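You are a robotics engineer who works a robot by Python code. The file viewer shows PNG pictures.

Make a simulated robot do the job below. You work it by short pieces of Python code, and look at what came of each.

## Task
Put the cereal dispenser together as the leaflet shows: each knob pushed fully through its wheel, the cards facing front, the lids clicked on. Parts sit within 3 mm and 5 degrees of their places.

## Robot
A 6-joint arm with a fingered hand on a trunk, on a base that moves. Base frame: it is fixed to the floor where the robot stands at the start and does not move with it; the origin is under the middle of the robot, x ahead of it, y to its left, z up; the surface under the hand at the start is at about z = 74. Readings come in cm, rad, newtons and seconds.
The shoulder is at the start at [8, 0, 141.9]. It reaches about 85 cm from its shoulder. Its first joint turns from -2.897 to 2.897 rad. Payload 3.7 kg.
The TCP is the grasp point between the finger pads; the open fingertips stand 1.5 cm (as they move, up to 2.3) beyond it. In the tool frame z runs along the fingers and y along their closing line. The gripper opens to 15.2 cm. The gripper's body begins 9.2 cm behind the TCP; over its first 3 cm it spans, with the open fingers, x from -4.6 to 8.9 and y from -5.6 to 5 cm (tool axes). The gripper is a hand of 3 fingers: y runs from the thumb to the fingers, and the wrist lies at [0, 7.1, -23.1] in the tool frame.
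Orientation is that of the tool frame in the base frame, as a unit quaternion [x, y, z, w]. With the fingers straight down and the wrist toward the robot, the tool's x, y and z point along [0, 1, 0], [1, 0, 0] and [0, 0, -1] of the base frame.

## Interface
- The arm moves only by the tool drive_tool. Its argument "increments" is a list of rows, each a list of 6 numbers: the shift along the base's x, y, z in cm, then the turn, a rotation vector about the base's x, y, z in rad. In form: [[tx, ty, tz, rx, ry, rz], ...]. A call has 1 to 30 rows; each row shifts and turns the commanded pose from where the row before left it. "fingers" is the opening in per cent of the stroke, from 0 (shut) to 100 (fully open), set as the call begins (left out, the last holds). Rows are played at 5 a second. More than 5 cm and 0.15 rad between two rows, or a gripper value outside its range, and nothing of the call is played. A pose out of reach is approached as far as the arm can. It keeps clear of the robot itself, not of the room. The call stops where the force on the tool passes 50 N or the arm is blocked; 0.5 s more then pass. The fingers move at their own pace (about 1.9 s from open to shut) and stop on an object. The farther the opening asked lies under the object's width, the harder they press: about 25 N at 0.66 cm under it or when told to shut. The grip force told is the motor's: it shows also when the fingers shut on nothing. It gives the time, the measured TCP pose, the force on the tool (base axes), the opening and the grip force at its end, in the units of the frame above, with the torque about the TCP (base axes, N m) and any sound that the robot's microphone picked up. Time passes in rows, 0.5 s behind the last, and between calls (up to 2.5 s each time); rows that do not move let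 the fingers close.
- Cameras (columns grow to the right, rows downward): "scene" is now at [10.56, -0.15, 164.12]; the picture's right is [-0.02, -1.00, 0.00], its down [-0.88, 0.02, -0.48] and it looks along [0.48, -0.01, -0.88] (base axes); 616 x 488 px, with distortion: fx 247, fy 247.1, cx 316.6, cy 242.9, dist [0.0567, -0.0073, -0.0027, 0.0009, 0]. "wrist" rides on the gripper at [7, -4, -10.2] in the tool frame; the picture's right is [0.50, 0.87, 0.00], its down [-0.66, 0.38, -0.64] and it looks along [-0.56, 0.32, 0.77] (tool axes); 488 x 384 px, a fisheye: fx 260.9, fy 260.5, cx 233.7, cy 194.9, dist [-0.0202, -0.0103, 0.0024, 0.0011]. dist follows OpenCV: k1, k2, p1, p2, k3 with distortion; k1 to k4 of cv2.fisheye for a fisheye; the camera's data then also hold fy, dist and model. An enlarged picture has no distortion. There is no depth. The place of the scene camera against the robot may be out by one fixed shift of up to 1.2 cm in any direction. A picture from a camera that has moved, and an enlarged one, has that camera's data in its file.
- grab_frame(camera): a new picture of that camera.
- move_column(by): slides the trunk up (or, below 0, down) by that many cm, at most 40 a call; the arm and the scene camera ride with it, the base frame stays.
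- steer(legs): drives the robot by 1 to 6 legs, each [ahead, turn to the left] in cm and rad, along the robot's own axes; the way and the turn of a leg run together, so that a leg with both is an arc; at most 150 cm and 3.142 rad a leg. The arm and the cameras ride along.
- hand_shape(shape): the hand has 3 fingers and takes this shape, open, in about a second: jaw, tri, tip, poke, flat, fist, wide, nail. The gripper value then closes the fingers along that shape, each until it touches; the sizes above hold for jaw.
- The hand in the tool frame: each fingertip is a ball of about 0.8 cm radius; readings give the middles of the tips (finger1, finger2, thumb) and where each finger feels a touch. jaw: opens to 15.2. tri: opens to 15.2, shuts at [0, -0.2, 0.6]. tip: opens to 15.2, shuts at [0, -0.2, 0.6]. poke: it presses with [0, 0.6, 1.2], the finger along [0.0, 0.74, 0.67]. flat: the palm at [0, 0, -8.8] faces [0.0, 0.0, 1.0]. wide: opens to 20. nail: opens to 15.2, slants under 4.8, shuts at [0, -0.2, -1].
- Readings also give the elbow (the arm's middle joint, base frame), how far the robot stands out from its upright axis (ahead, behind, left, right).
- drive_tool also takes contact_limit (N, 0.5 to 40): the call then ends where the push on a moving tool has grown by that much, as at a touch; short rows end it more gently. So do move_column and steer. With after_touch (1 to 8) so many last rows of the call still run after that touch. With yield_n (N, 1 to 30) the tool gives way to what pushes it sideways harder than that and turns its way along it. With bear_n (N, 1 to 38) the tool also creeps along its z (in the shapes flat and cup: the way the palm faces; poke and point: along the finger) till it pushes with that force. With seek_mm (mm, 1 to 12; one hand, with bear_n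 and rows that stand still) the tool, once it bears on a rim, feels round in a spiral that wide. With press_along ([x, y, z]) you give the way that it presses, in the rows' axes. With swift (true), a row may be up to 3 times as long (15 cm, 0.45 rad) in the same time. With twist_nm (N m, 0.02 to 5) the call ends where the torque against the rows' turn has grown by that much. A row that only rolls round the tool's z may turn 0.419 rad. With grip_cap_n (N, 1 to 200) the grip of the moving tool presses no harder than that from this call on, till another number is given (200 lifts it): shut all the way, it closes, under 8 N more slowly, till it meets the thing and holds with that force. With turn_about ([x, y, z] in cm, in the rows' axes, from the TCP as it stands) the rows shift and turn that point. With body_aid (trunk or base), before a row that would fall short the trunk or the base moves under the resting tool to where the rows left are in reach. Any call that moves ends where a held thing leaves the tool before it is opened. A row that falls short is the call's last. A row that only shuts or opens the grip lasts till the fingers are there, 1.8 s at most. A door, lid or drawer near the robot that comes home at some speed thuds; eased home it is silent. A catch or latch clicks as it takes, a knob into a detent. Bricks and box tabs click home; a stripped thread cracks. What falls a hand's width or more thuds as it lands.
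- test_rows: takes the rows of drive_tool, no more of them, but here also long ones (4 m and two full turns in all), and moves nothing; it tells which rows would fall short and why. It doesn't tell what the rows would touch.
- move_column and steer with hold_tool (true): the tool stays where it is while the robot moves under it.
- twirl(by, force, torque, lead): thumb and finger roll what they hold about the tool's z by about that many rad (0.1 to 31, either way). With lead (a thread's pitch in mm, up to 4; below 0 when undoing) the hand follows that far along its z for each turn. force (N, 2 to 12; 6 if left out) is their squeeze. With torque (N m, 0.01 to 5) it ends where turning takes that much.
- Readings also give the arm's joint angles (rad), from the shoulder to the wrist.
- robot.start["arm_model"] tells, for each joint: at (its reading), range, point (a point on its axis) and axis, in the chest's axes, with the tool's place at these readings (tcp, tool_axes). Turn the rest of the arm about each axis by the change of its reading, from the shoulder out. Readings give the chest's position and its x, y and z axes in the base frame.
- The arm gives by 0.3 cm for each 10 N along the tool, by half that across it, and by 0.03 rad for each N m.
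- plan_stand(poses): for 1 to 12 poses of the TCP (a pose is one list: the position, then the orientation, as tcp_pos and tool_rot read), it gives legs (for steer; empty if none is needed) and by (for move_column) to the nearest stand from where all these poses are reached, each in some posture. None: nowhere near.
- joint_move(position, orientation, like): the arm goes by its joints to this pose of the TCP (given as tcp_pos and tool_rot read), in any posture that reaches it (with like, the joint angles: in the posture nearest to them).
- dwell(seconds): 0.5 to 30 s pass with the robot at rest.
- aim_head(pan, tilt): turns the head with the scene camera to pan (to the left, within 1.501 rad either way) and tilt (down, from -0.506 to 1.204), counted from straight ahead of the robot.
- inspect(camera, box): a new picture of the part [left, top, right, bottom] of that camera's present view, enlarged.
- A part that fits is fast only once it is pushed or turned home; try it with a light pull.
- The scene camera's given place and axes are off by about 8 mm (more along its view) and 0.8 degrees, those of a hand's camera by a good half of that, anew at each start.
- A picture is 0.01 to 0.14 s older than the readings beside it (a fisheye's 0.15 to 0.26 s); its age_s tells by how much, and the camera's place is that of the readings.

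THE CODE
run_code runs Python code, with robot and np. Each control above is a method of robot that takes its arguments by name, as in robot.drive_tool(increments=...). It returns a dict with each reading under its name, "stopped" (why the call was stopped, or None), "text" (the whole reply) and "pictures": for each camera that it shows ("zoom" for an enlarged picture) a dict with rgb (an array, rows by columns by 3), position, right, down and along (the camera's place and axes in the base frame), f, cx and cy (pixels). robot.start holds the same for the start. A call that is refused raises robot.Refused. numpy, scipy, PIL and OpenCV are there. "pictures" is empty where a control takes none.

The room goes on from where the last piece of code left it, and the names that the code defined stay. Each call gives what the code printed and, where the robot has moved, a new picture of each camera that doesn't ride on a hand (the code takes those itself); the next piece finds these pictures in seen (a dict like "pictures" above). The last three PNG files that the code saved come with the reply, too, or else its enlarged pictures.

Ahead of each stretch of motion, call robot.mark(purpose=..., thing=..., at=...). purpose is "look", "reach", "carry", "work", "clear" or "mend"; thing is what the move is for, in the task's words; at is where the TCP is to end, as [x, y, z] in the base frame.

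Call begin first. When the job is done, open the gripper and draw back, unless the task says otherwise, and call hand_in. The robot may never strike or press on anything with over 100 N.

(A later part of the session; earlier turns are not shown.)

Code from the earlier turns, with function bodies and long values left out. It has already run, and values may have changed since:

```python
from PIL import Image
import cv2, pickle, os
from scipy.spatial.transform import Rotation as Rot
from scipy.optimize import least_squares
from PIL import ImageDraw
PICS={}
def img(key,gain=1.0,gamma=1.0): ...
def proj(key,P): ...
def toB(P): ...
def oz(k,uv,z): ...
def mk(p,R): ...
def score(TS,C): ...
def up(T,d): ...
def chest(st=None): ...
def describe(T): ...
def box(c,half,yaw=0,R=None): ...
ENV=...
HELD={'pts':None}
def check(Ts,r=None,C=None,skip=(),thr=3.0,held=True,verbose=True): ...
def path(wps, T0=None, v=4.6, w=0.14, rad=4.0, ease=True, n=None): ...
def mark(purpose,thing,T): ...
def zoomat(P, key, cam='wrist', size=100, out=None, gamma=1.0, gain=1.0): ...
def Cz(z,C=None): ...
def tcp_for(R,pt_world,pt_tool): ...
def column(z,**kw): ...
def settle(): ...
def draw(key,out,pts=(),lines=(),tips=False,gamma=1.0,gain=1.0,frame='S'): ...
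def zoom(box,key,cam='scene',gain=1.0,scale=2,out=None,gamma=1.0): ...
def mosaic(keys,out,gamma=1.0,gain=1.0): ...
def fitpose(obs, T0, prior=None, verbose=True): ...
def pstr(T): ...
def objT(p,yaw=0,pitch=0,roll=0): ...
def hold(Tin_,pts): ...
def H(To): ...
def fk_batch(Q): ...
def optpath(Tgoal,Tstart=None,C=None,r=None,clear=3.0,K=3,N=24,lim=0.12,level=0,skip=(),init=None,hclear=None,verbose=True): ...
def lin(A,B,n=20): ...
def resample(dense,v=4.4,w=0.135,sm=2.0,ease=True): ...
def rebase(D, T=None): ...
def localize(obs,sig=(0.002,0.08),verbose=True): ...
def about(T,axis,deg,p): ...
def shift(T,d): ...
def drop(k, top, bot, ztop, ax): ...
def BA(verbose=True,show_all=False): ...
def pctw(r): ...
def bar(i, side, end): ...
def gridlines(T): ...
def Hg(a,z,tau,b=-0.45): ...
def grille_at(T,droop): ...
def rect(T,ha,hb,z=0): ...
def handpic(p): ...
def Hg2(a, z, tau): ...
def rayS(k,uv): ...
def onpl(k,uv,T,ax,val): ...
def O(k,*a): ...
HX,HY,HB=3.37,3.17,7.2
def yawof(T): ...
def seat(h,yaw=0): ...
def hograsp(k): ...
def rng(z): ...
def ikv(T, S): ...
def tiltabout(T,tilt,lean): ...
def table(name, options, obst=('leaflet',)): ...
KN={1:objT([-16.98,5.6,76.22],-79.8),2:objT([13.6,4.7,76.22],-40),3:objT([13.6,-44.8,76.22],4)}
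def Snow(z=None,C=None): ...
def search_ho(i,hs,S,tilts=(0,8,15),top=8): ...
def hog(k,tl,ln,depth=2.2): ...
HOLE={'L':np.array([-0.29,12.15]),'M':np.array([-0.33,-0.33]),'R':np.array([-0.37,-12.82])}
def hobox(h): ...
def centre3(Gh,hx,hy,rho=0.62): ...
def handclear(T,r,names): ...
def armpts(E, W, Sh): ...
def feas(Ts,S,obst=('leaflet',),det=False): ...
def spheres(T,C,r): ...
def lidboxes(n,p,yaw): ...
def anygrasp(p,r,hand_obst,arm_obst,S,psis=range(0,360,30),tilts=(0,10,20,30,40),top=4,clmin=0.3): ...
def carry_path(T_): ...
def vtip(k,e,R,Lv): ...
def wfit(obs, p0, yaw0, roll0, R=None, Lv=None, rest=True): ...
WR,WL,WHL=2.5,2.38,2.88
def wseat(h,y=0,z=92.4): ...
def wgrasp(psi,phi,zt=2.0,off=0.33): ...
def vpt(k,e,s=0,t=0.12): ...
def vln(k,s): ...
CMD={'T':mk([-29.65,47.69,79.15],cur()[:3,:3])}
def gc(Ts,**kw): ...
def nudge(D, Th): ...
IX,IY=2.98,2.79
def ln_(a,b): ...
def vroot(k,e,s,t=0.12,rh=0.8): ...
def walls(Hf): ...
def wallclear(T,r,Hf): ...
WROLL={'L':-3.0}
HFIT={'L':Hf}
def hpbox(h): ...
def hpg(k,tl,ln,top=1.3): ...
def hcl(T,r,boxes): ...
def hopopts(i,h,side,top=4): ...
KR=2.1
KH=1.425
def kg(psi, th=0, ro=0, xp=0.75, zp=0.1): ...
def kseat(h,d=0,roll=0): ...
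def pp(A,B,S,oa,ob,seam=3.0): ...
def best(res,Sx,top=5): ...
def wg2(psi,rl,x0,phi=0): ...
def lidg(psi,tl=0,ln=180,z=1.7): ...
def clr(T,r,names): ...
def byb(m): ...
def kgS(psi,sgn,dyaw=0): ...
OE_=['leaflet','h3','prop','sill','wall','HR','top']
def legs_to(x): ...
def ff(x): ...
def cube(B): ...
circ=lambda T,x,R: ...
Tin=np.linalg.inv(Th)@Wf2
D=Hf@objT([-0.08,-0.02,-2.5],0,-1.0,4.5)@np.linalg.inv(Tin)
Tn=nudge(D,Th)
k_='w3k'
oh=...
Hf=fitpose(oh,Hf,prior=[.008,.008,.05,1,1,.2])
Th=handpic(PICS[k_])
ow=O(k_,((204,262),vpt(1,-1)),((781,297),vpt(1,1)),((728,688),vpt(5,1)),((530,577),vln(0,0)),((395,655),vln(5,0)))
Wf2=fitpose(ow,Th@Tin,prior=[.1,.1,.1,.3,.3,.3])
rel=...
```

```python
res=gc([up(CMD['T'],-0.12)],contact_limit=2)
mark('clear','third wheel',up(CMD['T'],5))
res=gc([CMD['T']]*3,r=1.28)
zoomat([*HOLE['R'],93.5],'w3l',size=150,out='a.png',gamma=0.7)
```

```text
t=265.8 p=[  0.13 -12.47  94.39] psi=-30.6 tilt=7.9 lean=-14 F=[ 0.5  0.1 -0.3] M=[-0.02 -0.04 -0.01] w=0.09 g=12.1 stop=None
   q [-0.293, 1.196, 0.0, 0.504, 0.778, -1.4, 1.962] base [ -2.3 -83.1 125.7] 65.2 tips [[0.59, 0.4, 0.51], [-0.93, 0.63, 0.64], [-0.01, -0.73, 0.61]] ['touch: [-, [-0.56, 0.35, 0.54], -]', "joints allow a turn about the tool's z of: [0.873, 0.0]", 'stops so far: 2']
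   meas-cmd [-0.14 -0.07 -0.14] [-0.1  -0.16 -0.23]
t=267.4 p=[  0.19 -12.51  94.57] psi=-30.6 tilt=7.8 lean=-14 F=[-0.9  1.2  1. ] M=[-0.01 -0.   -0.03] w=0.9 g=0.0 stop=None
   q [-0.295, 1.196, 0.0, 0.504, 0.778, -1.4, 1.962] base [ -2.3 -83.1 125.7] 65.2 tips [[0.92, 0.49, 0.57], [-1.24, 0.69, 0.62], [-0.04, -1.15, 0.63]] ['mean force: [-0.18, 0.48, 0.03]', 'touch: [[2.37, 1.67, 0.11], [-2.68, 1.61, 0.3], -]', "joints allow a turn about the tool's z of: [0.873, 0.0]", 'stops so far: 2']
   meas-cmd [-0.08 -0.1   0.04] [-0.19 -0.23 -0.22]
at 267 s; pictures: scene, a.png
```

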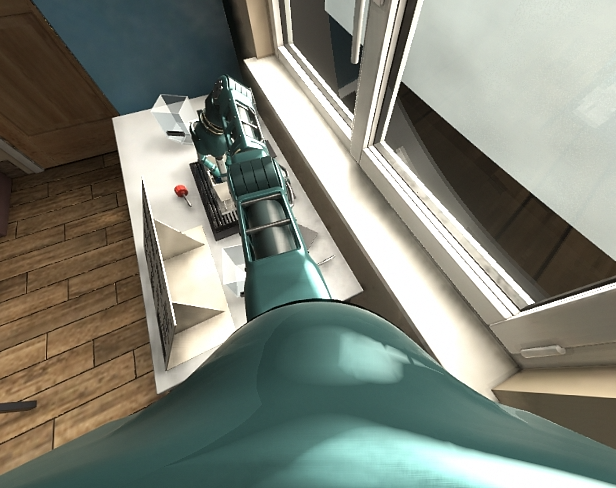

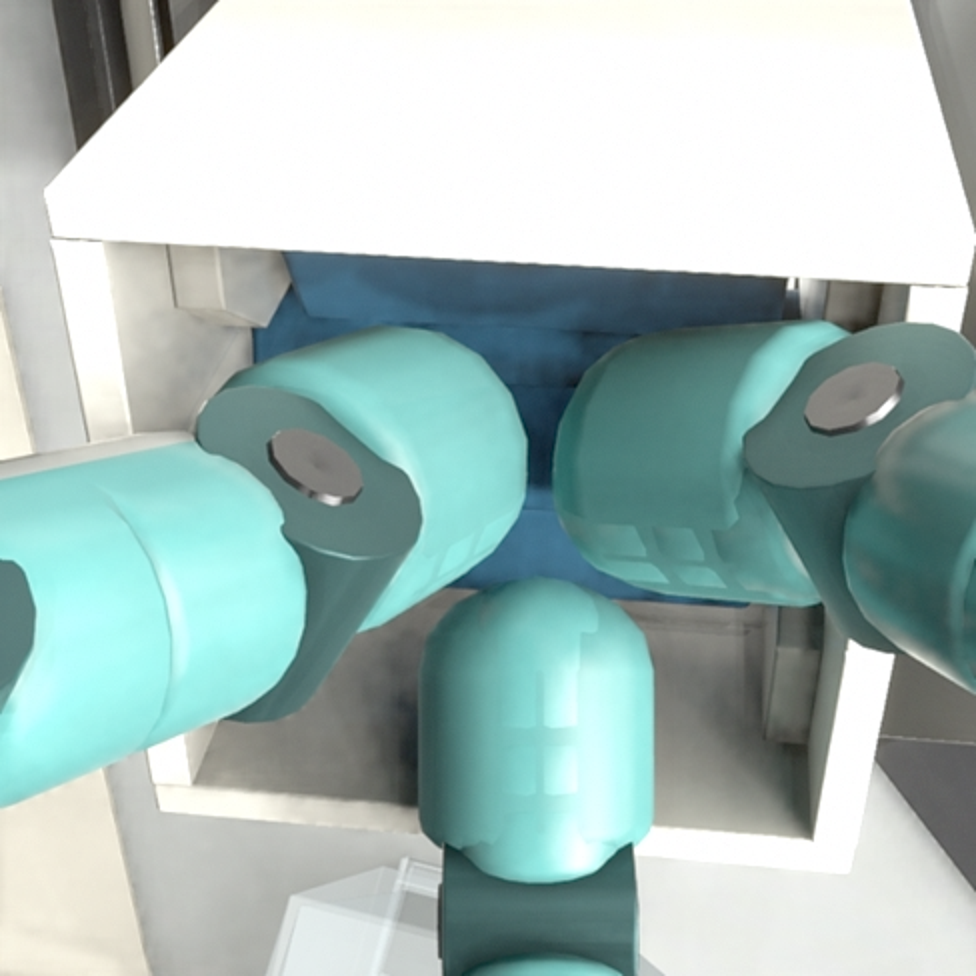

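```python
HELD['pts']=None; HFIT['R']=Hf
off_=np.array([0.0,0.22,0])   # scene-vs-wrist offset seen on wheel 3
A_=oz('Ek3',(921,348),76.2); B_=oz('Ek3',(512,574),76.2); d_=(A_-B_)/np.linalg.norm(A_-B_); print(A_,B_,np.linalg.norm(A_-B_),np.degrees(np.arctan2(d_[1],d_[0])))
KN[3]=objT(A_-9.08*d_,np.degrees(np.arctan2(d_[1],d_[0]))); print(pstr(KN[3]))
def circ(T,x,R,col=(255,255,0),n=24): return [((T@[x,R*np.cos(a),R*np.sin(a),1])[:3],(T@[x,R*np.cos(a+2*np.pi/n),R*np.sin(a+2*np.pi/n),1])[:3],col) for a in np.arange(n)*2*np.pi/n]
def klines(T): return circ(T,-KH,KR)+circ(T,KH,KR)+circ(T,1.98,0.85)+[((T@[1.98,0,0,1])[:3],(T@[9.08,0,0,1])[:3],(0,255,0))]
draw('Ek3','a.png',lines=klines(KN[3]))
KPTS=np.array([[x,R*np.cos(a),R*np.sin(a)] for x,R in ((-KH,KR),(0,KR),(KH,KR)) for a in np.arange(12)*np.pi/6]+[[x,0.4*np.cos(a),0.4*np.sin(a)] for x in np.arange(2,9.2,1.0) for a in np.arange(4)*np.pi/2])
SZ_=Snow(np.arange(104,149,2.))
for ps_ in (0,120,240):
  for th_ in (0,10,20,30):
    for ro_ in (0,8,15,22,30):
        G_=kg(ps_,th_,ro_,0.45,0.2)
        ma_,qa_=feas([KN[3]@G_],SZ_,OE_); mb_,qb_=feas([kseat('R',9,4)@G_,kseat('R',0,4)@G_],SZ_,OE_)
        if min(ma_.max(),mb_.max())>0.08:
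            za_=SZ_[ma_>0.08,3]; zb_=SZ_[mb_>0.08,3]
            print(ps_,th_,ro_,f'pick {ma_.max():.2f} {za_.min()}-{za_.max()} q7 {qa_[ma_.argmax(),6]:.2f} ins {mb_.max():.2f} {zb_.min()}-{zb_.max()} q7 {qb_[mb_.argmax(),6]:.2f}',clr(KN[3]@G_,3.8,['table','h3','l3','l3k','sill']),clr(kseat('R',0,4)@G_,3.1,['HR','HM','top']))
```

```text
[ 22.489 -44.491  76.2  ] [ 15.539 -44.991  76.2  ] 6.96823832951281 4.1110512468568015
p=[ 13.43 -45.14  76.2 ] yaw=4.11 pitch=0.00 roll=0.00
0 0 8 pick 0.37 136.0-148.0 q7 0.72 ins 0.19 104.0-124.0 q7 1.75 {'table': (1.06, 'fing1', 0)} {'HR': (-0.21, 'fing0', 3)}
0 0 15 pick 0.45 134.0-148.0 q7 0.60 ins 0.37 108.0-134.0 q7 1.64 {'table': (0.66, 'fing1', 0)} {'HR': (-0.37, 'fing0', 3)}
0 0 22 pick 0.48 134.0-148.0 q7 0.46 ins 0.49 114.0-138.0 q7 1.55 {'table': (0.27, 'fing1', 0)} {'HR': (-0.27, 'fing0', 3), 'top': (1.31, 'fing1', 0)}
0 0 30 pick 0.47 130.0-148.0 q7 0.34 ins 0.56 120.0-142.0 q7 1.36 {'table': (-0.15, 'fing1', 0)} {'HR': (-0.11, 'fing0', 2), 'top': (0.98, 'fing1', 0)}
0 10 8 pick 0.56 132.0-148.0 q7 0.85 ins 0.12 108.0-120.0 q7 1.78 {'table': (0.6, 'fing2', 0), 'h3': (1.47, 'cam', 6)} {'HR': (0.19, 'fing0', 3)}
0 10 15 pick 0.63 130.0-148.0 q7 0.73 ins 0.34 108.0-132.0 q7 1.72 {'table': (0.61, 'fing2', 0)} {'HR': (0.11, 'fing0', 3)}
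0 10 22 pick 0.61 128.0-148.0 q7 0.58 ins 0.44 114.0-138.0 q7 1.60 {'table': (0.33, 'fing1', 0)} {'HR': (0.18, 'fing0', 2), 'top': (1.31, 'fing1', 0)}
0 10 30 pick 0.54 124.0-148.0 q7 0.38 ins 0.44 120.0-140.0 q7 1.46 {'table': (-0.1, 'fing1', 0)} {'HR': (0.18, 'fing0', 2), 'top': (0.97, 'fing1', 0)}
0 20 15 pick 0.60 126.0-148.0 q7 0.88 ins 0.25 106.0-128.0 q7 1.77 {'table': (-0.26, 'fing2', 0), 'h3': (0.19, 'cam', 6)} {'HR': (0.48, 'fing0', 2)}
0 20 22 pick 0.56 124.0-148.0 q7 0.68 ins 0.31 114.0-134.0 q7 1.70 {'table': (-0.2, 'fing2', 0), 'h3': (0.6, 'cam', 6)} {'HR': (0.48, 'fing0', 2), 'top': (1.31, 'fing1', 0)}
0 20 30 pick 0.48 120.0-148.0 q7 0.45 ins 0.32 120.0-138.0 q7 1.63 {'table': (-0.1, 'fing2', 0), 'h3': (1.08, 'cam', 6)} {'HR': (0.48, 'fing0', 2), 'top': (0.97, 'fing1', 0)}
0 30 15 pick 0.51 124.0-148.0 q7 1.09 ins 0.10 112.0-116.0 q7 1.82 {'table': (-1.08, 'fing2', 0), 'h3': (-1.29, 'cam', 6)} {'HR': (0.72, 'fing0', 0)}
0 30 22 pick 0.51 120.0-148.0 q7 0.92 ins 0.21 120.0-128.0 q7 1.79 {'table': (-0.98, 'fing2', 0), 'h3': (-0.95, 'cam', 6)} {'HR': (0.72, 'fing0', 0), 'top': (1.31, 'fing1', 0)}
0 30 30 pick 0.43 116.0-148.0 q7 0.68 ins 0.23 126.0-134.0 q7 1.78 {'table': (-0.83, 'fing2', 0), 'h3': (-0.53, 'cam', 6)} {'HR': (0.72, 'fing0', 0), 'top': (0.97, 'fing1', 0)}
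240 0 0 pick 0.12 146.0-148.0 q7 -2.89 ins 0.18 106.0-124.0 q7 -2.50 {} {'HR': (0.06, 'fing2', 2)}
240 0 15 pick 0.12 146.0-146.0 q7 2.88 ins 0.31 124.0-136.0 q7 -2.21 {'table': (0.66, 'fing0', 0)} {'HR': (-0.37, 'fing2', 3)}
240 0 22 pick 0.16 138.0-148.0 q7 2.53 ins 0.24 128.0-140.0 q7 -2.00 {'table': (0.27, 'fing0', 0)} {'HR': (-0.27, 'fing2', 3), 'top': (1.31, 'fing0', 0)}
240 0 30 pick 0.32 140.0-148.0 q7 0.88 ins 0.09 136.0-140.0 q7 -1.72 {'table': (-0.15, 'fing0', 0)} {'HR': (-0.11, 'fing2', 2), 'top': (0.98, 'fing0', 0)}
240 10 8 pick 0.33 124.0-148.0 q7 -2.43 ins 0.16 122.0-126.0 q7 -2.34 {'table': (0.6, 'fing1', 0)} {'HR': (0.19, 'fing2', 3)}
240 10 15 pick 0.21 122.0-148.0 q7 -2.36 ins 0.17 126.0-132.0 q7 -2.20 {'table': (0.61, 'fing1', 0)} {'HR': (0.11, 'fing2', 3)}
240 10 22 pick 0.15 140.0-148.0 q7 -0.49 ins 0.16 130.0-134.0 q7 -1.99 {'table': (0.33, 'fing0', 0)} {'HR': (0.18, 'fing2', 2), 'top': (1.31, 'fing0', 0)}
240 10 30 pick 0.08 142.0-142.0 q7 -0.23 ins 0.09 136.0-136.0 q7 -1.64 {'table': (-0.1, 'fing0', 0)} {'HR': (0.18, 'fing2', 2), 'top': (0.97, 'fing0', 0)}
at 267 s; pictures: a.png
```

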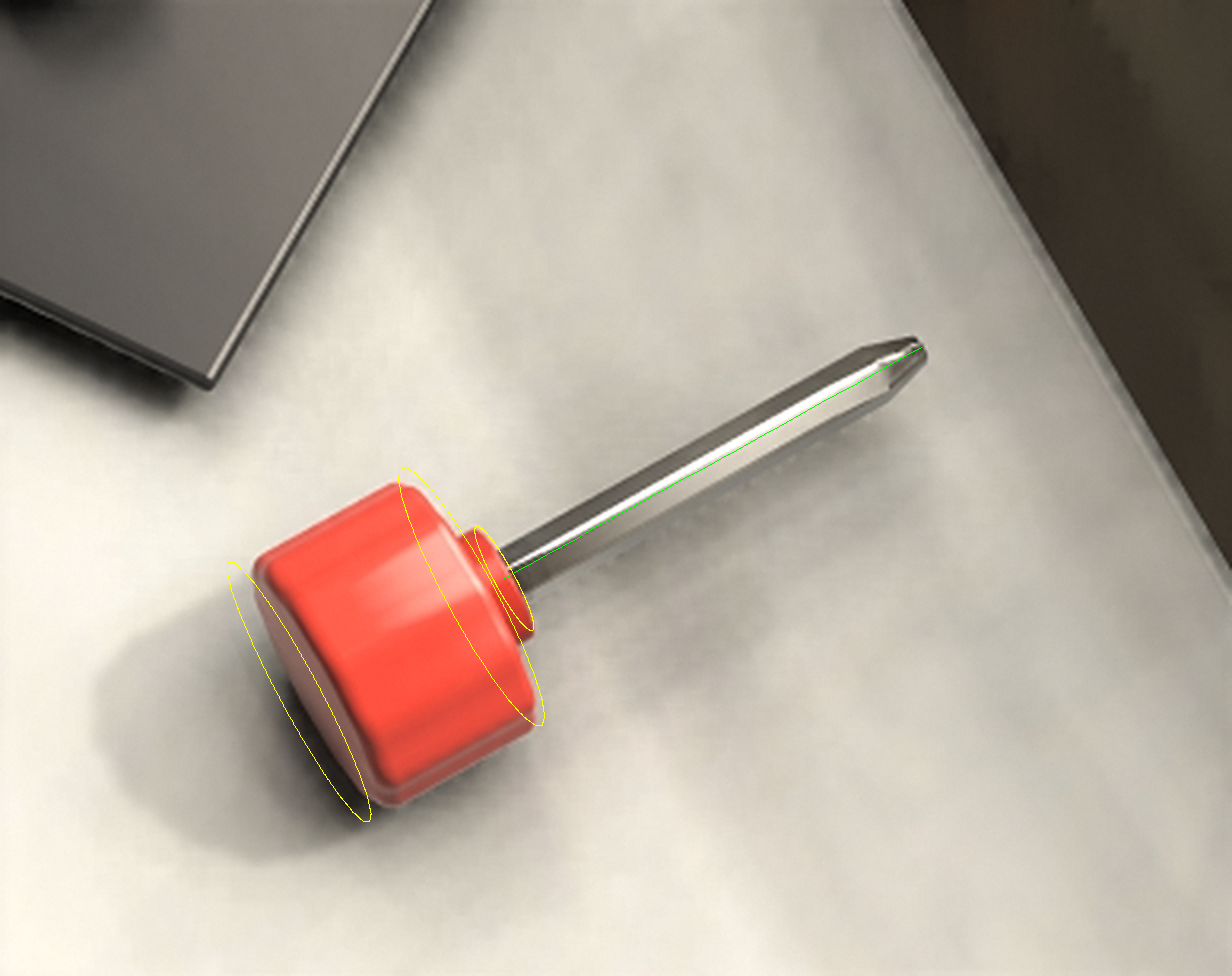

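```python
KN[3]=shift(KN[3],[0.1,0.2,0.02])
mark('clear','third wheel',up(CMD['T'],6.3))
z0_=chest()[2,3]; res=column(z0_+6.3); CMD['T']=up(CMD['T'],6.3)
settle()
zoomat([*HOLE['R'],93],'w3m',size=120,out='a.png',gamma=0.6)
```

```text
t=268.8 p=[  0.12 -12.59 100.72] psi=-30.6 tilt=7.9 lean=-14 F=[ 0.5 -0.2  0.4] M=[ 0.03  0.04 -0.04] w=0.99 g=0.0 stop=None
   q [-0.295, 1.189, 0.0, 0.524, 0.777, -1.408, 1.972] base [ -2.3 -83.  131.9] 65.2 tips [[1.07, 0.58, 0.58], [-1.17, 0.65, 0.61], [0.01, -1.32, 0.57]] ['stops so far: 2']
at 269 s; pictures: scene, a.png
```

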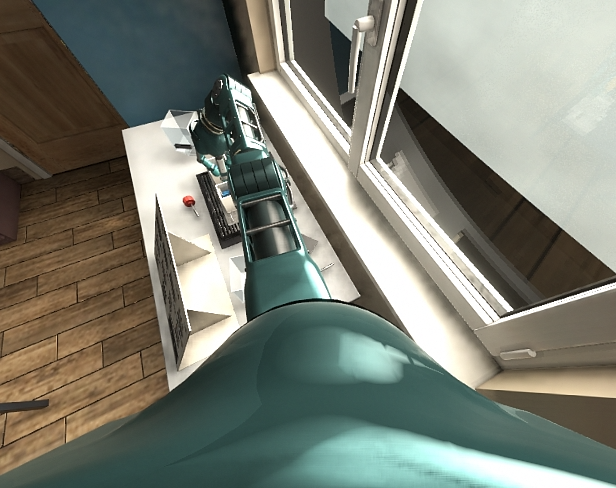

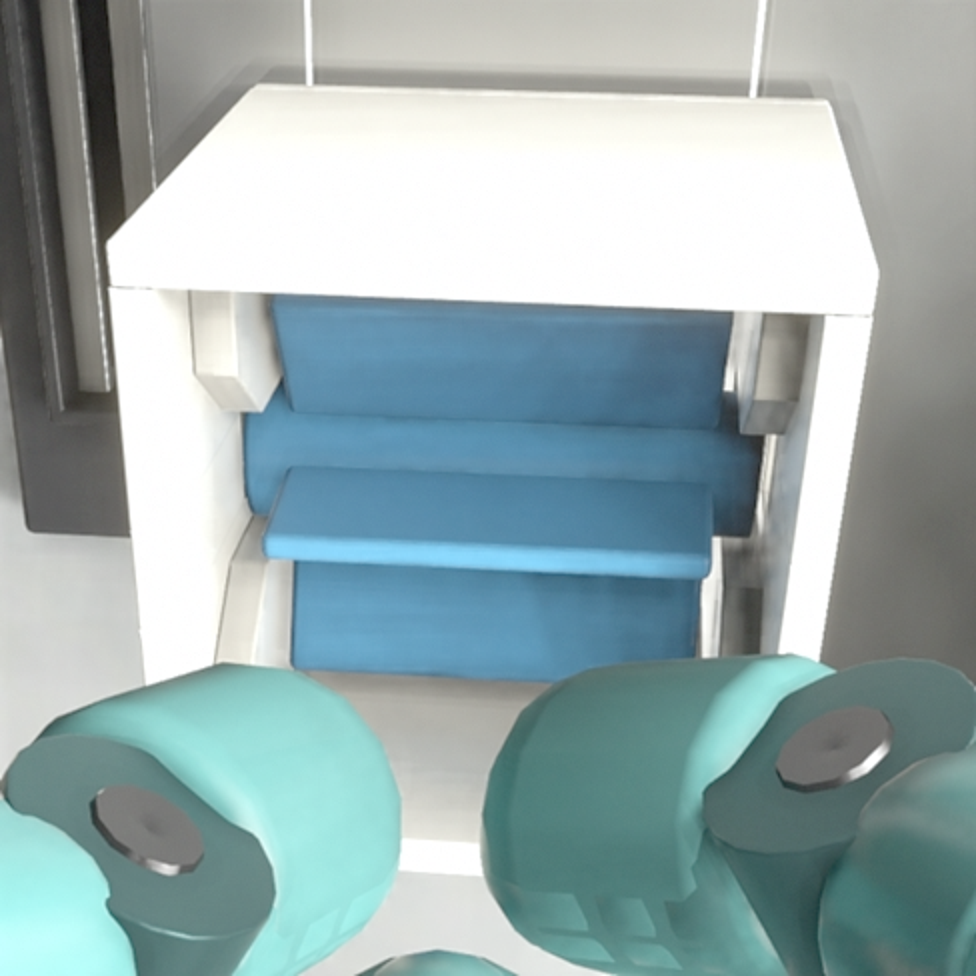

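```python
k_='w3m'
oh=O(k_,((106,245),[-HX,HY,0]),((880,270),[HX,HY,0]),((152,288),[-IX,IY,0]),((826,314),[IX,IY,0]),((257,85),[-HX,HY,-HB]),((829,100),[HX,HY,-HB]),((440,872),ln_([-HX,-HY,0],[HX,-HY,0])),((440,841),ln_([-IX,-IY,0],[IX,-IY,0])),((145,670),ln_([-HX,HY,0],[-HX,-HY,0])),((822,650),ln_([HX,HY,0],[HX,-HY,0])))
Hf=fitpose(oh,Hf,prior=[.008,.008,.05,1,1,.3]); HFIT['R']=Hf
ow=O(k_,((263,546),vpt(0,-1)),((711,567),vpt(0,1)),((293,660),vpt(5,-1)),((500,674),vln(5,0)),((290,466),vroot(0,-1,1)),((711,484),vroot(0,1,1)),((294,412),vroot(1,-1,-1)),((719,428),vroot(1,1,-1)))
Wf2=fitpose(ow,Hf@objT([0,0,-4.1],0,0,4),prior=[.4,.05,.05,.5,.3,.5])
rel=np.linalg.inv(Hf)@Wf2; print(pstr(rel)); WROLL['R']=float(Rot.from_matrix(rel[:3,:3]).as_euler('ZYX',degrees=True)[2])
Gk=kg(0,10,20,0.45,0.2); Tk=KN[3]@Gk; ENV['k3']=box((KN[3]@[0,0,0,1])[:3],[1.45,2.1,2.1],yawof(KN[3])); ENV['k3s']=box((KN[3]@[5.3,0,0,1])[:3],[3.85,.45,.45],yawof(KN[3]))
print(describe(Tk),score(Tk,chest()))
Tpre=shift(Tk,-4.5*Tk[:3,2])
D_=optpath(Tpre,Tstart=CMD['T'],r=3.8,clear=3.5); Ts_=resample(D_); check(Ts_,r=3.8,thr=4)
for T_ in Ts_: print(describe(T_))
check(lin(Tpre,Tk,5),r=3.8,thr=3)
```

```text
fit p=[ -0.22 -12.9   94.43] yaw=-0.34 pitch=-0.04 roll=-0.10 res [2.1, 1.3, 2.0, 0.0, 0.7, 1.3, 1.3, 2.2, 0.9, 1.9] sd deg [0.13 0.14 0.12] cm [0.01 0.01 0.03]
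fit p=[ -0.26 -12.98  90.18] yaw=-0.17 pitch=-0.32 roll=4.92 res [1.0, 1.0, 2.6, 0.1, 1.0, 1.4, 2.3, 1.7] sd deg [0.53 0.58 0.29] cm [0.01 0.03 0.07]
p=[-0.04 -0.08 -4.25] yaw=0.16 pitch=-0.28 roll=5.01
p=[ 12.36 -45.2   76.71] psi=2.3 tilt=22.3 lean=-113 (np.float64(0.211846362281638), array([ 0.146, -0.082,  0.   ,  1.846,  0.634, -1.795,  0.962]))
n=12 min margin 0.08 at 10 q=[ 0.149 -0.095  0.     2.056  0.668 -1.93   1.103] maxjump 0.26 end q=[ 0.157 -0.114  0.     2.038  0.663 -1.929  1.053] clear: {'HR': (3.4, 'fing2', 2), 'h3': (2.7, 'cam', 11), 'k3': (2.05, 'fing1', 11)}
p=[  1.82 -14.38 100.57] psi=-27.5 tilt=8.2 lean=-21
p=[  4.27 -17.58  99.35] psi=-23.7 tilt=7.7 lean=-32
p=[  6.71 -20.41  97.39] psi=-20.1 tilt=7.5 lean=-44
p=[  9.04 -22.89  94.9 ] psi=-16.8 tilt=8.3 lean=-58
p=[ 11.09 -25.42  92.21] psi=-14.1 tilt=10.0 lean=-73
p=[ 12.6  -28.56  89.87] psi=-12.3 tilt=12.6 lean=-88
p=[ 13.46 -32.33  88.2 ] psi=-11.1 tilt=16.0 lean=-101
p=[ 13.71 -36.36  87.01] psi=-9.7 tilt=19.3 lean=-110
p=[ 13.48 -40.4   85.8 ] psi=-7.4 tilt=22.0 lean=-116
p=[ 12.79 -44.05  83.86] psi=-3.2 tilt=23.1 lean=-117
p=[ 12.05 -46.07  81.86] psi=0.6 tilt=22.7 lean=-115
p=[ 11.69 -46.77  80.87] psi=2.3 tilt=22.3 lean=-113
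n=6 min margin 0.08 at 0 q=[ 0.157 -0.114  0.     2.038  0.663 -1.929  1.053] maxjump 0.04 end q=[ 0.146 -0.082  0.     1.846  0.634 -1.795  0.962] clear: {'h3': (2.18, 'cam', 3), 'k3': (-0.21, 'fing0', 4), 'table': (0.46, 'fing1', 5), 'k3s': (1.98, 'fing0', 5), 'l3': (2.6, 'fing0', 5)}
at 269 s; pictures: none, as the robot has not moved
```

```python
mark('reach','knob for the right wheel',Tk)
res=gc(Ts_,r=3.9,hold=2)
zoomat((KN[3]@[3,0,0,1])[:3],'k3a',size=220,out='a.png')
draw('k3a','a.png',lines=klines(KN[3]),tips=True)
```

```text
t=272.2 p=[ 11.57 -47.05  80.89] psi=2.3 tilt=22.3 lean=-113 F=[ 0.1 -0.1  0.8] M=[ 0.   -0.01  0.  ] w=6.26 g=0.0 stop=None
   q [0.161, -0.122, 0.0, 2.046, 0.665, -1.932, 1.051] base [ -2.3 -83.  131.9] 65.2 tips [[3.43, 1.8, 0.62], [-3.36, 1.86, 0.59], [0.02, -3.92, 0.58]] ['mean force: [0.33, -0.05, -0.21]', "joints allow a turn about the tool's z of: [1.222, -0.175]", 'stops so far: 2']
   meas-cmd [-0.12 -0.28  0.02] [ 0.09  0.11 -0.02]
at 272 s; pictures: scene, a.png
```

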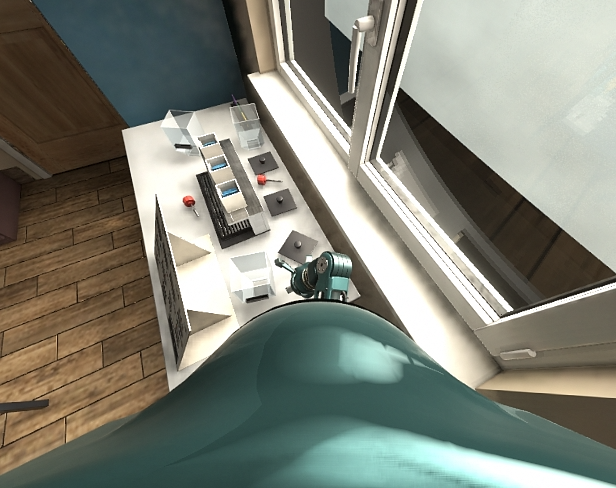

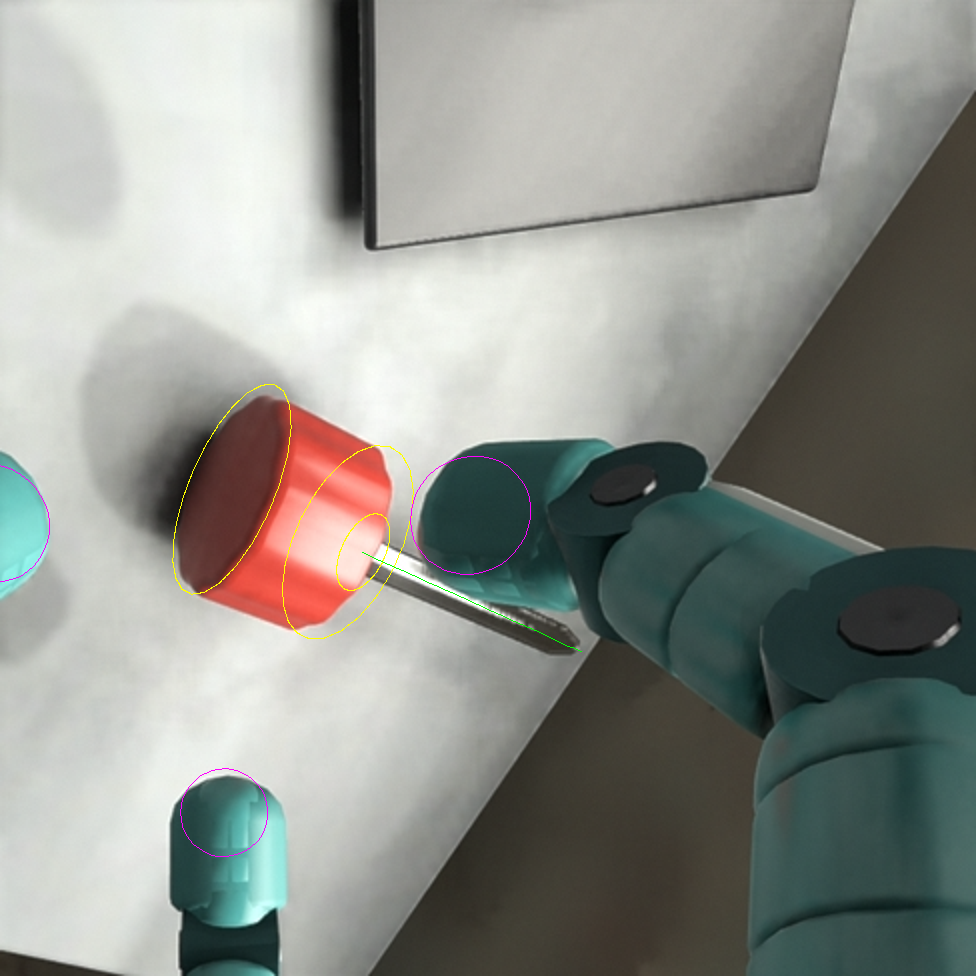

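```python
zoomat((KN[3]@[3.0,0,0,1])[:3],'k3b',size=110,out='a.png',gamma=0.7)
zoomat(KN[2][:3,3]+[3,-2,0],'Ek2',cam='scene',size=40,out='b.png',gamma=0.9)
zoomat(KN[1][:3,3]+[0.5,-3,0],'Ek1',cam='scene',size=40,out='c.png',gamma=0.8)
```

```text
at 272 s; pictures: a.png, b.png, c.png
```

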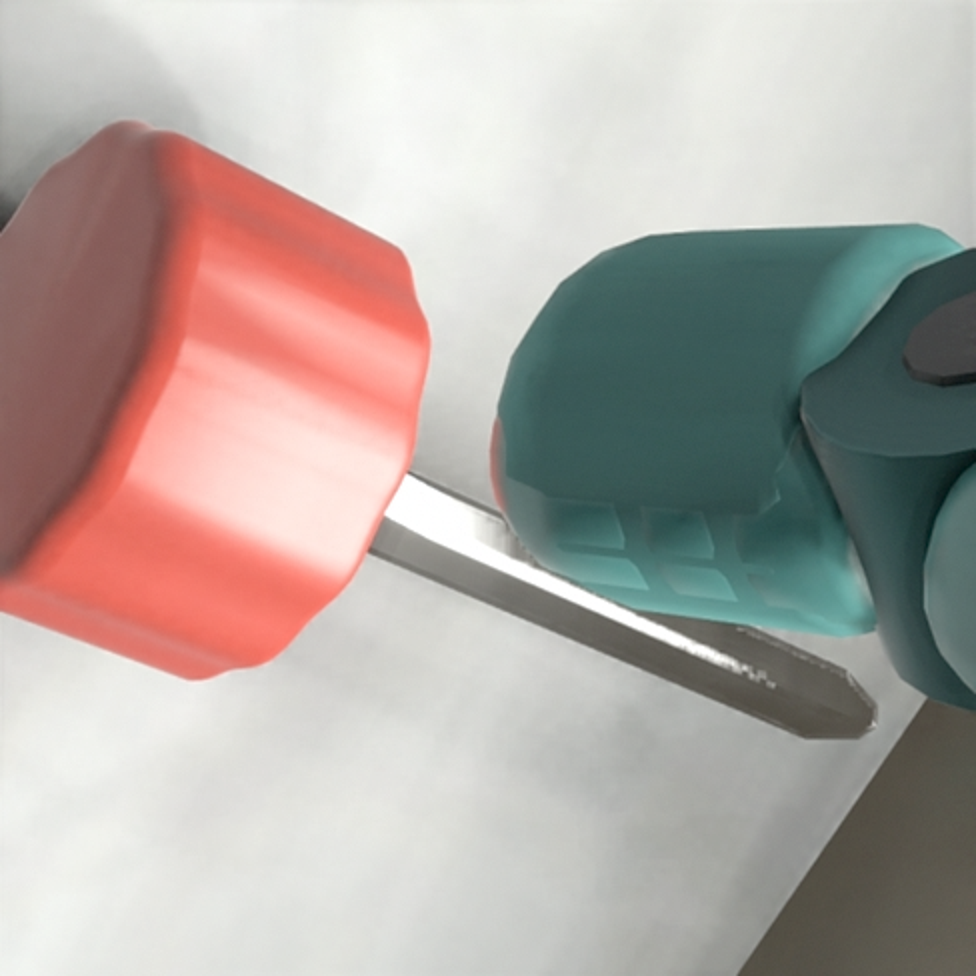

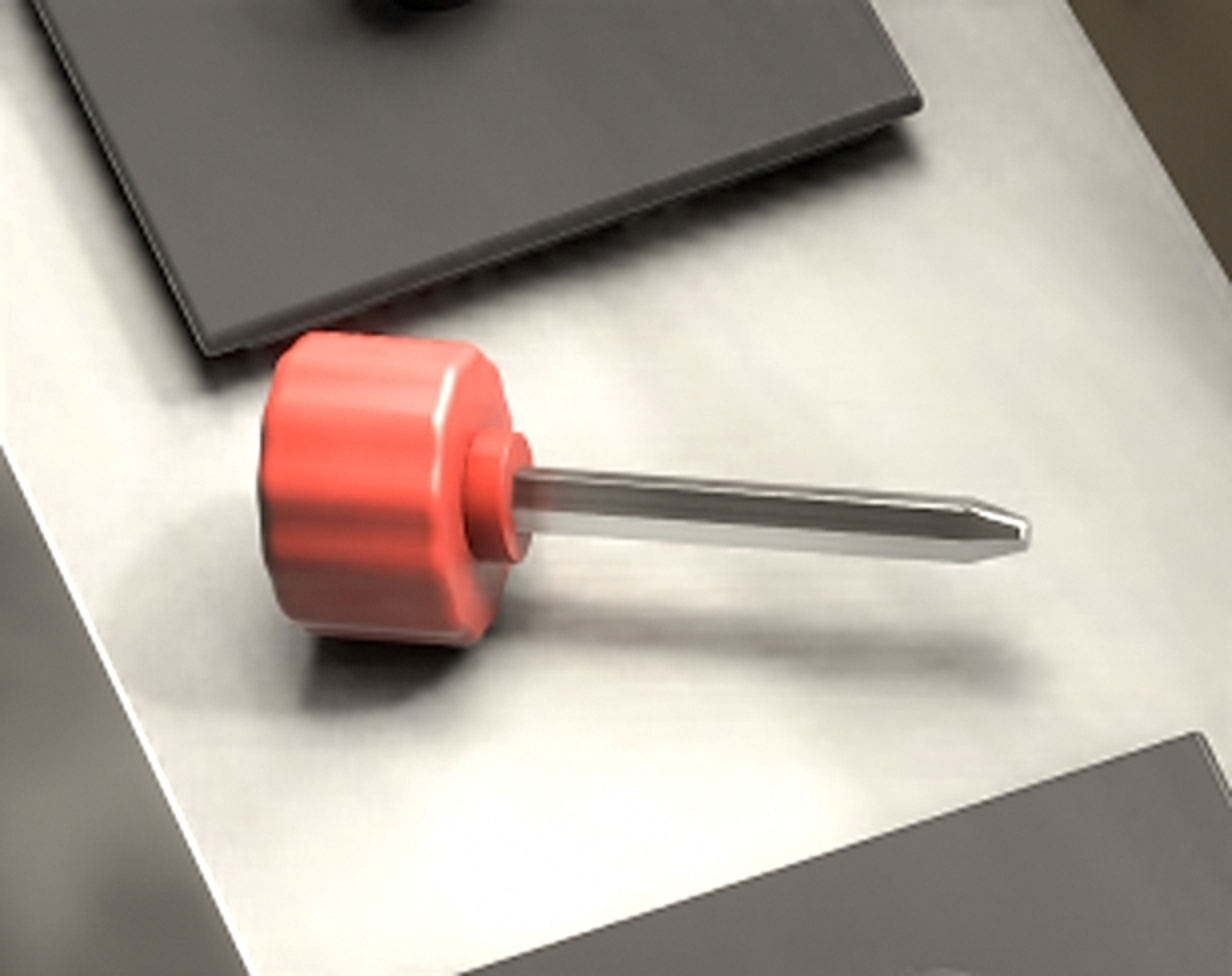

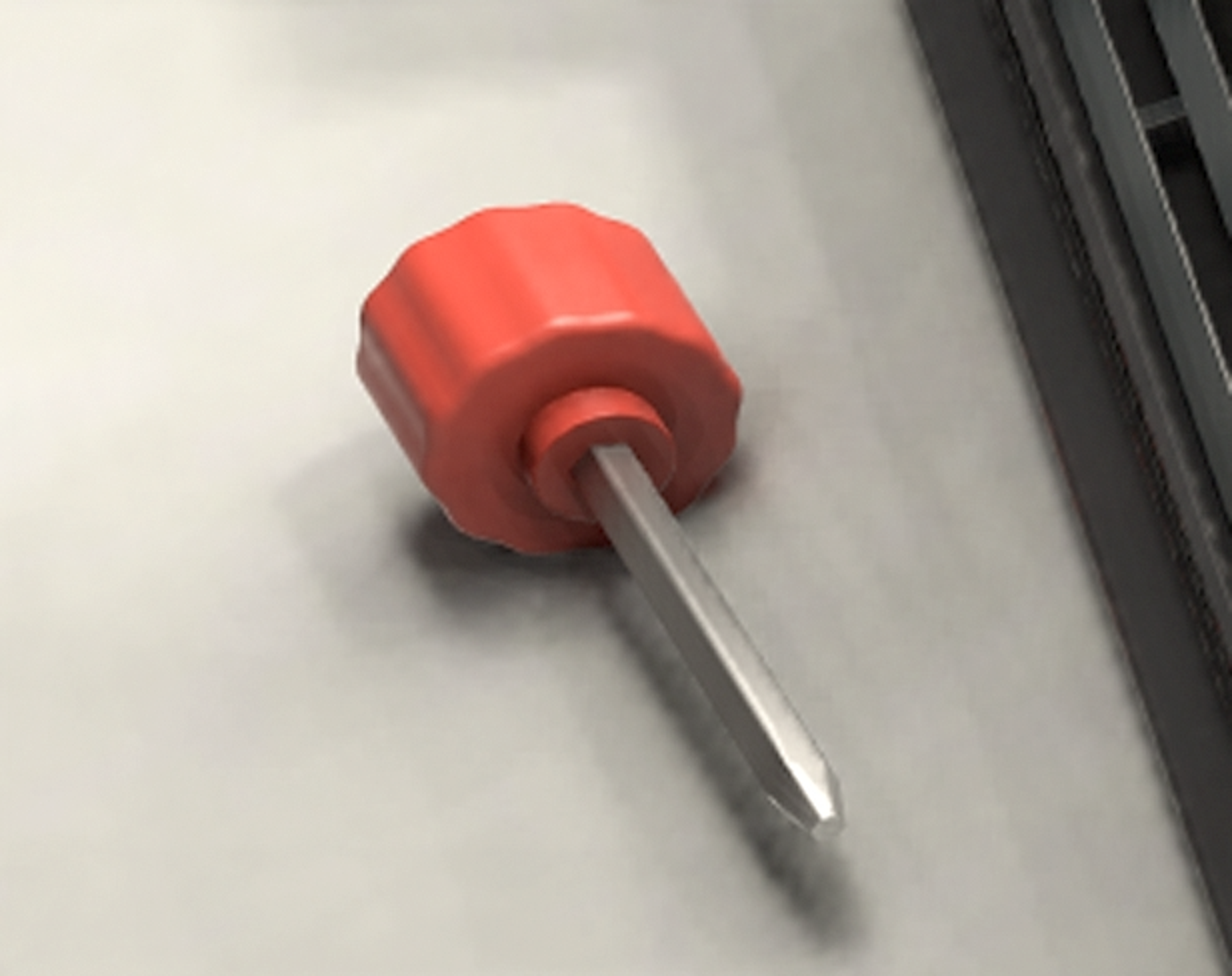

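```python
from scipy.spatial import ConvexHull
KD=dict(KR=2.05,KH=1.4,c=0.25,tip=9.08,sh=8.25,R=0.43,rt=0.2)
def khead(d=KD):
    a=np.arange(36)*np.pi/18; c=d['c']
    pr=[(d['KH'],d['KR']-c),(d['KH']-c*.3,d['KR']-c*.3),(d['KH']-c,d['KR'])]
    return np.array([[s*x,R*np.cos(t),R*np.sin(t)] for x,R in pr for s in(-1,1) for t in a])
def kshaft(d=KD):
    return np.array([[x,R*np.sin(t),R*np.cos(t)] for x,R in ((1.98,d['R']),(d['sh'],d['R']),(d['tip'],d['rt'])) for t in np.arange(6)*np.pi/3])
def hulld(k,T,P,uv):
    u=proj(k,toB(P@T[:3,:3].T+T[:3,3])); E_=ConvexHull(u).equations
    return (np.atleast_2d(uv)@E_[:,:2].T+E_[:,2]).max(1)
def rededge(k,step=12):
    I=np.array(img(k,1.0,1.0)).astype(int); m=((I[...,0]-I[...,1:].max(2))>22).astype(np.uint8)
    m=cv2.morphologyEx(m,cv2.MORPH_OPEN,np.ones((5,5),np.uint8))
    teal=cv2.dilate(((I[...,1]-I[...,0])>14).astype(np.uint8),np.ones((15,15),np.uint8))
    cs,_=cv2.findContours(m,cv2.RETR_EXTERNAL,cv2.CHAIN_APPROX_NONE); c=np.concatenate([x[:,0] for x in cs if len(x)>150])[::step]
    ok=(teal[c[:,1],c[:,0]]==0)&(c.min(1)>3)&(c[:,0]<I.shape[1]-4)&(c[:,1]<I.shape[0]-4)
    return c[ok].astype(float)
def kfit(heads,shafts,T0,prior,free=(),pts=()):
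    sg=np.array(prior,float)
    def un(x):
        d=dict(KD)
        for i,n in enumerate(free): d[n]=KD[n]+x[6+i]
        return T0@mk(x[3:6],Rot.from_rotvec(x[:3]).as_matrix()),d
    def f(x):
        T,d=un(x); e=[hulld(k,T,khead(d),uv)/4 for k,uv in heads]+[hulld(k,T,kshaft(d),np.array(uv,float))/1.5 for k,uv in shafts]
        e=np.concatenate(e); e=np.sign(e)*np.sqrt(2*np.log1p(e*e/2))
        return np.r_[e,x[:6]/sg,x[6:]/0.3]
    s=least_squares(f,np.zeros(6+len(free)),x_scale=[.05]*3+[1]*(3+len(free)),diff_step=None); T,d=un(s.x); sd=np.sqrt(np.diag(np.linalg.inv(s.jac.T@s.jac)))
    print('knob',pstr(T),{n:round(d[n],2) for n in free},'sd',np.degrees(sd[:3]).round(1),sd[3:].round(2),'head res',[round(float(np.median(np.abs(hulld(k,T,khead(d),uv)))),1) for k,uv in heads],'shaft',[hulld(k,T,kshaft(d),np.array(uv,float)).round(1) for k,uv in shafts])
    return T,d
def kdraw(k,T,out,d=KD,extra=(),**kw):
    draw(k,out,lines=list(extra),**kw); I=Image.open(out); Dr=ImageDraw.Draw(I)
    for P in (khead(d),kshaft(d)):
        u=proj(k,toB(P@T[:3,:3].T+T[:3,3])); v=ConvexHull(u).vertices; Dr.line([tuple(x) for x in u[np.r_[v,v[0]]]],fill=(0,255,0))
    I.save(out)
Ts3,d3=kfit([('Ek3',rededge('Ek3'))],[('Ek3',[(505,548),(860,347),(912,337),(927,355),(893,401),(535,590)])],KN[3],[.01,.01,.1,1,1,.03],free=('KR','KH','tip','sh','R'))
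Tw_,dw=kfit([('k3a',rededge('k3a',8))],[('k3b',[(410,470),(495,512),(370,553),(600,652),(806,737),(862,738),(878,712),(846,674)])],KN[3],[.01,.02,.1,1,1,.1],free=('KR','KH','tip','sh','R'))
kdraw('k3a',Tw_,'a.png',dw,tips=True); kdraw('Ek3',Ts3,'b.png',d3)
```

```text
knob p=[ 13.58 -45.19  76.22] yaw=4.39 pitch=0.16 roll=-0.01 {'KR': np.float64(2.06), 'KH': np.float64(1.31), 'tip': np.float64(8.93), 'sh': np.float64(8.27), 'R': np.float64(0.46)} sd [0.6 0.5 0.2] [0.01 0.02 0.03 0.01 0.02 0.03 0.29 0.02] head res [0.7] shaft [array([-2.4,  0.7,  0.4, -0.2,  1.2, -8.6])]
knob p=[ 13.41 -45.    76.2 ] yaw=4.57 pitch=0.64 roll=-0.02 {'KR': np.float64(2.04), 'KH': np.float64(1.27), 'tip': np.float64(8.99), 'sh': np.float64(8.11), 'R': np.float64(0.44)} sd [0.6 0.8 0.1] [0.05 0.01 0.1  0.02 0.02 0.14 0.13 0.01] head res [0.7] shaft [array([ 1.4, -1.6, -0.4,  0.6, -0.3,  0.1, -0.1,  0.2])]
at 272 s; pictures: a.png, b.png
```

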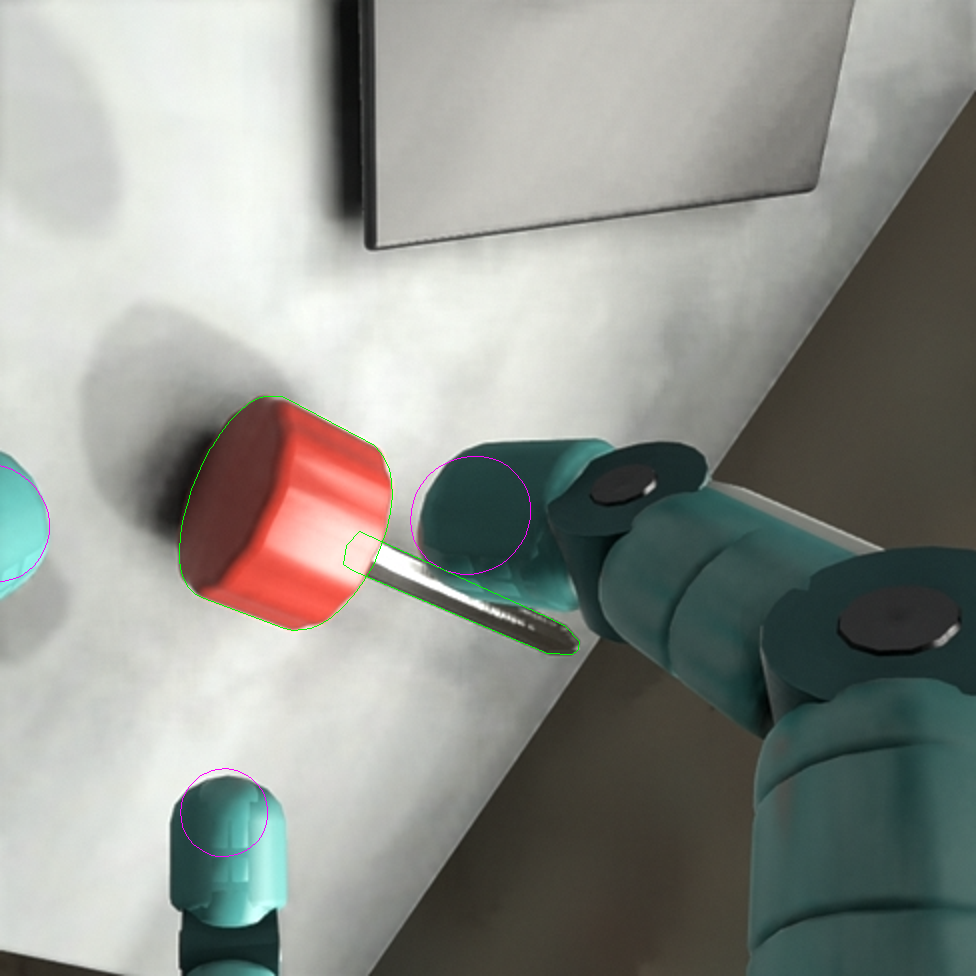

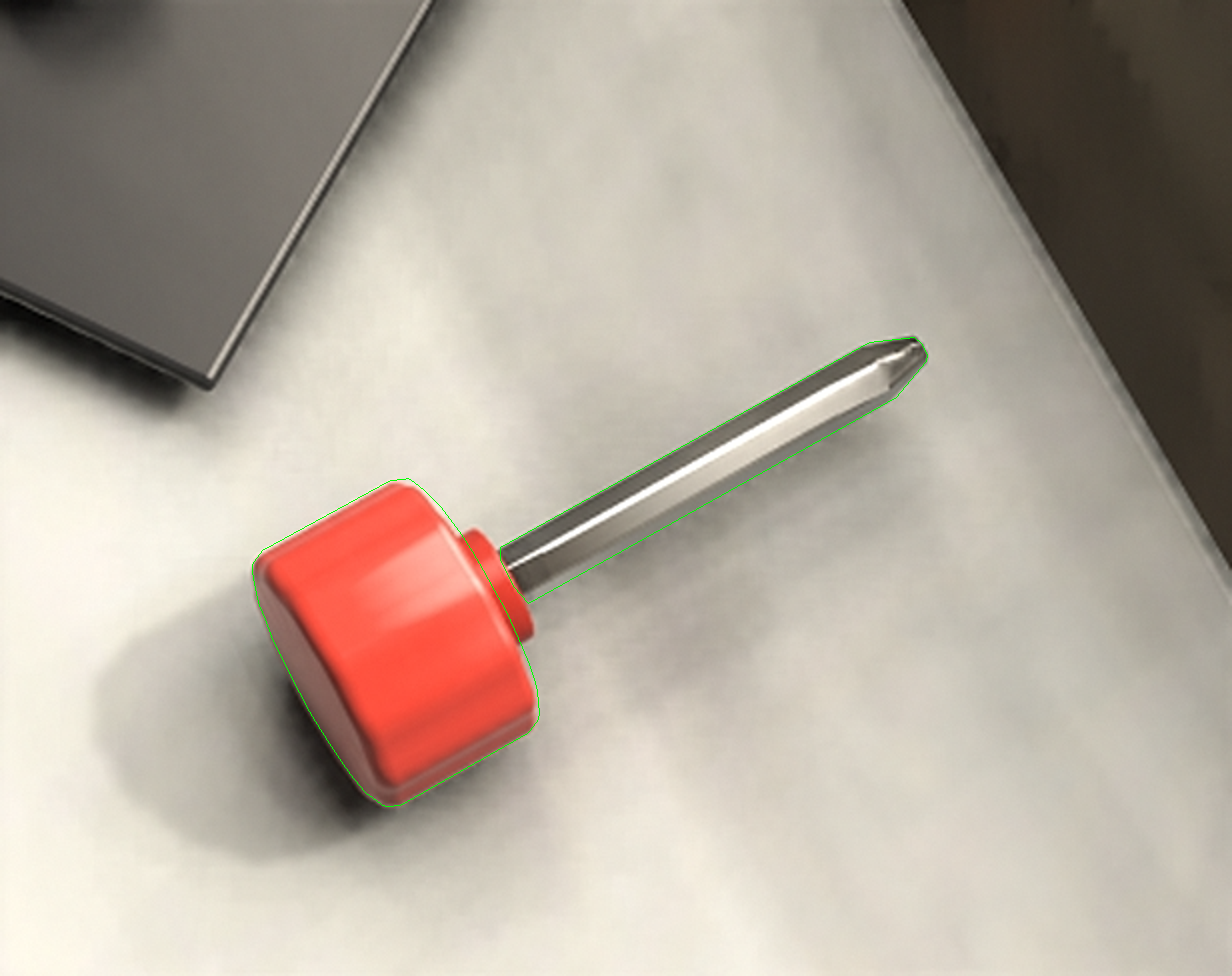

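```python
KD.update(KR=2.05,KH=1.29,tip=8.96,sh=8.12,R=0.44); KH=1.29; KR=2.05
KN[3]=objT(Tw_[:3,3],yawof(Tw_)); Th=handpic(PICS['k3a'])
Gk=kg(0,10,20,0.35,0.15); Tk=KN[3]@Gk; Tn=nudge(Tk,Th); print(describe(Tn),describe(CMD['T']))
Tn=shift(Tn,[-0.03,-0.12,0])  # part of the lag from the fast move goes away on a slow one
mark('reach','knob for the right wheel',Tk)
res=gc(path([Tn],T0=CMD['T'],n=4),hold=1)
zoomat((KN[3]@[2,0,0,1])[:3],'k3c',size=220,out='a.png')
kdraw('k3c',KN[3],'a.png',tips=True)
Tw_,_=kfit([('k3c',rededge('k3c',8))],[],KN[3],[.01,.01,.01,1,1,.1])
print(describe(np.linalg.inv(Tw_)@handpic(PICS['k3c'])),describe(Gk))
```

```text
p=[ 12.32 -44.93  76.58] psi=2.8 tilt=22.3 lean=-113 p=[ 11.69 -46.77  80.87] psi=2.3 tilt=22.3 lean=-113
t=273.5 p=[ 12.02 -45.09  76.59] psi=2.8 tilt=22.1 lean=-112 F=[-0.1  0.6 -0.2] M=[-0.01 -0.04  0.02] w=6.26 g=0.0 stop=None
   q [0.143, -0.079, 0.0, 1.838, 0.635, -1.796, 0.955] base [ -2.3 -83.1 131.9] 65.2 tips [[3.43, 1.8, 0.62], [-3.36, 1.86, 0.59], [0.02, -3.92, 0.58]] ["joints allow a turn about the tool's z of: [1.745, -0.524]", 'stops so far: 2']
   meas-cmd [-0.27 -0.04  0.01] [-0.09  0.21 -0.02]
knob p=[ 13.6  -45.02  76.04] yaw=4.50 pitch=-0.07 roll=0.02 {} sd [0.6 0.5 0.5] [0.03 0.01 0.04] head res [2.6] shaft []
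p=[-1.52 -0.15  0.55] psi=-1.6 tilt=22.2 lean=-117 p=[-1.29 -0.16  0.44] psi=-1.8 tilt=22.3 lean=-117
at 274 s; pictures: scene, a.png
```

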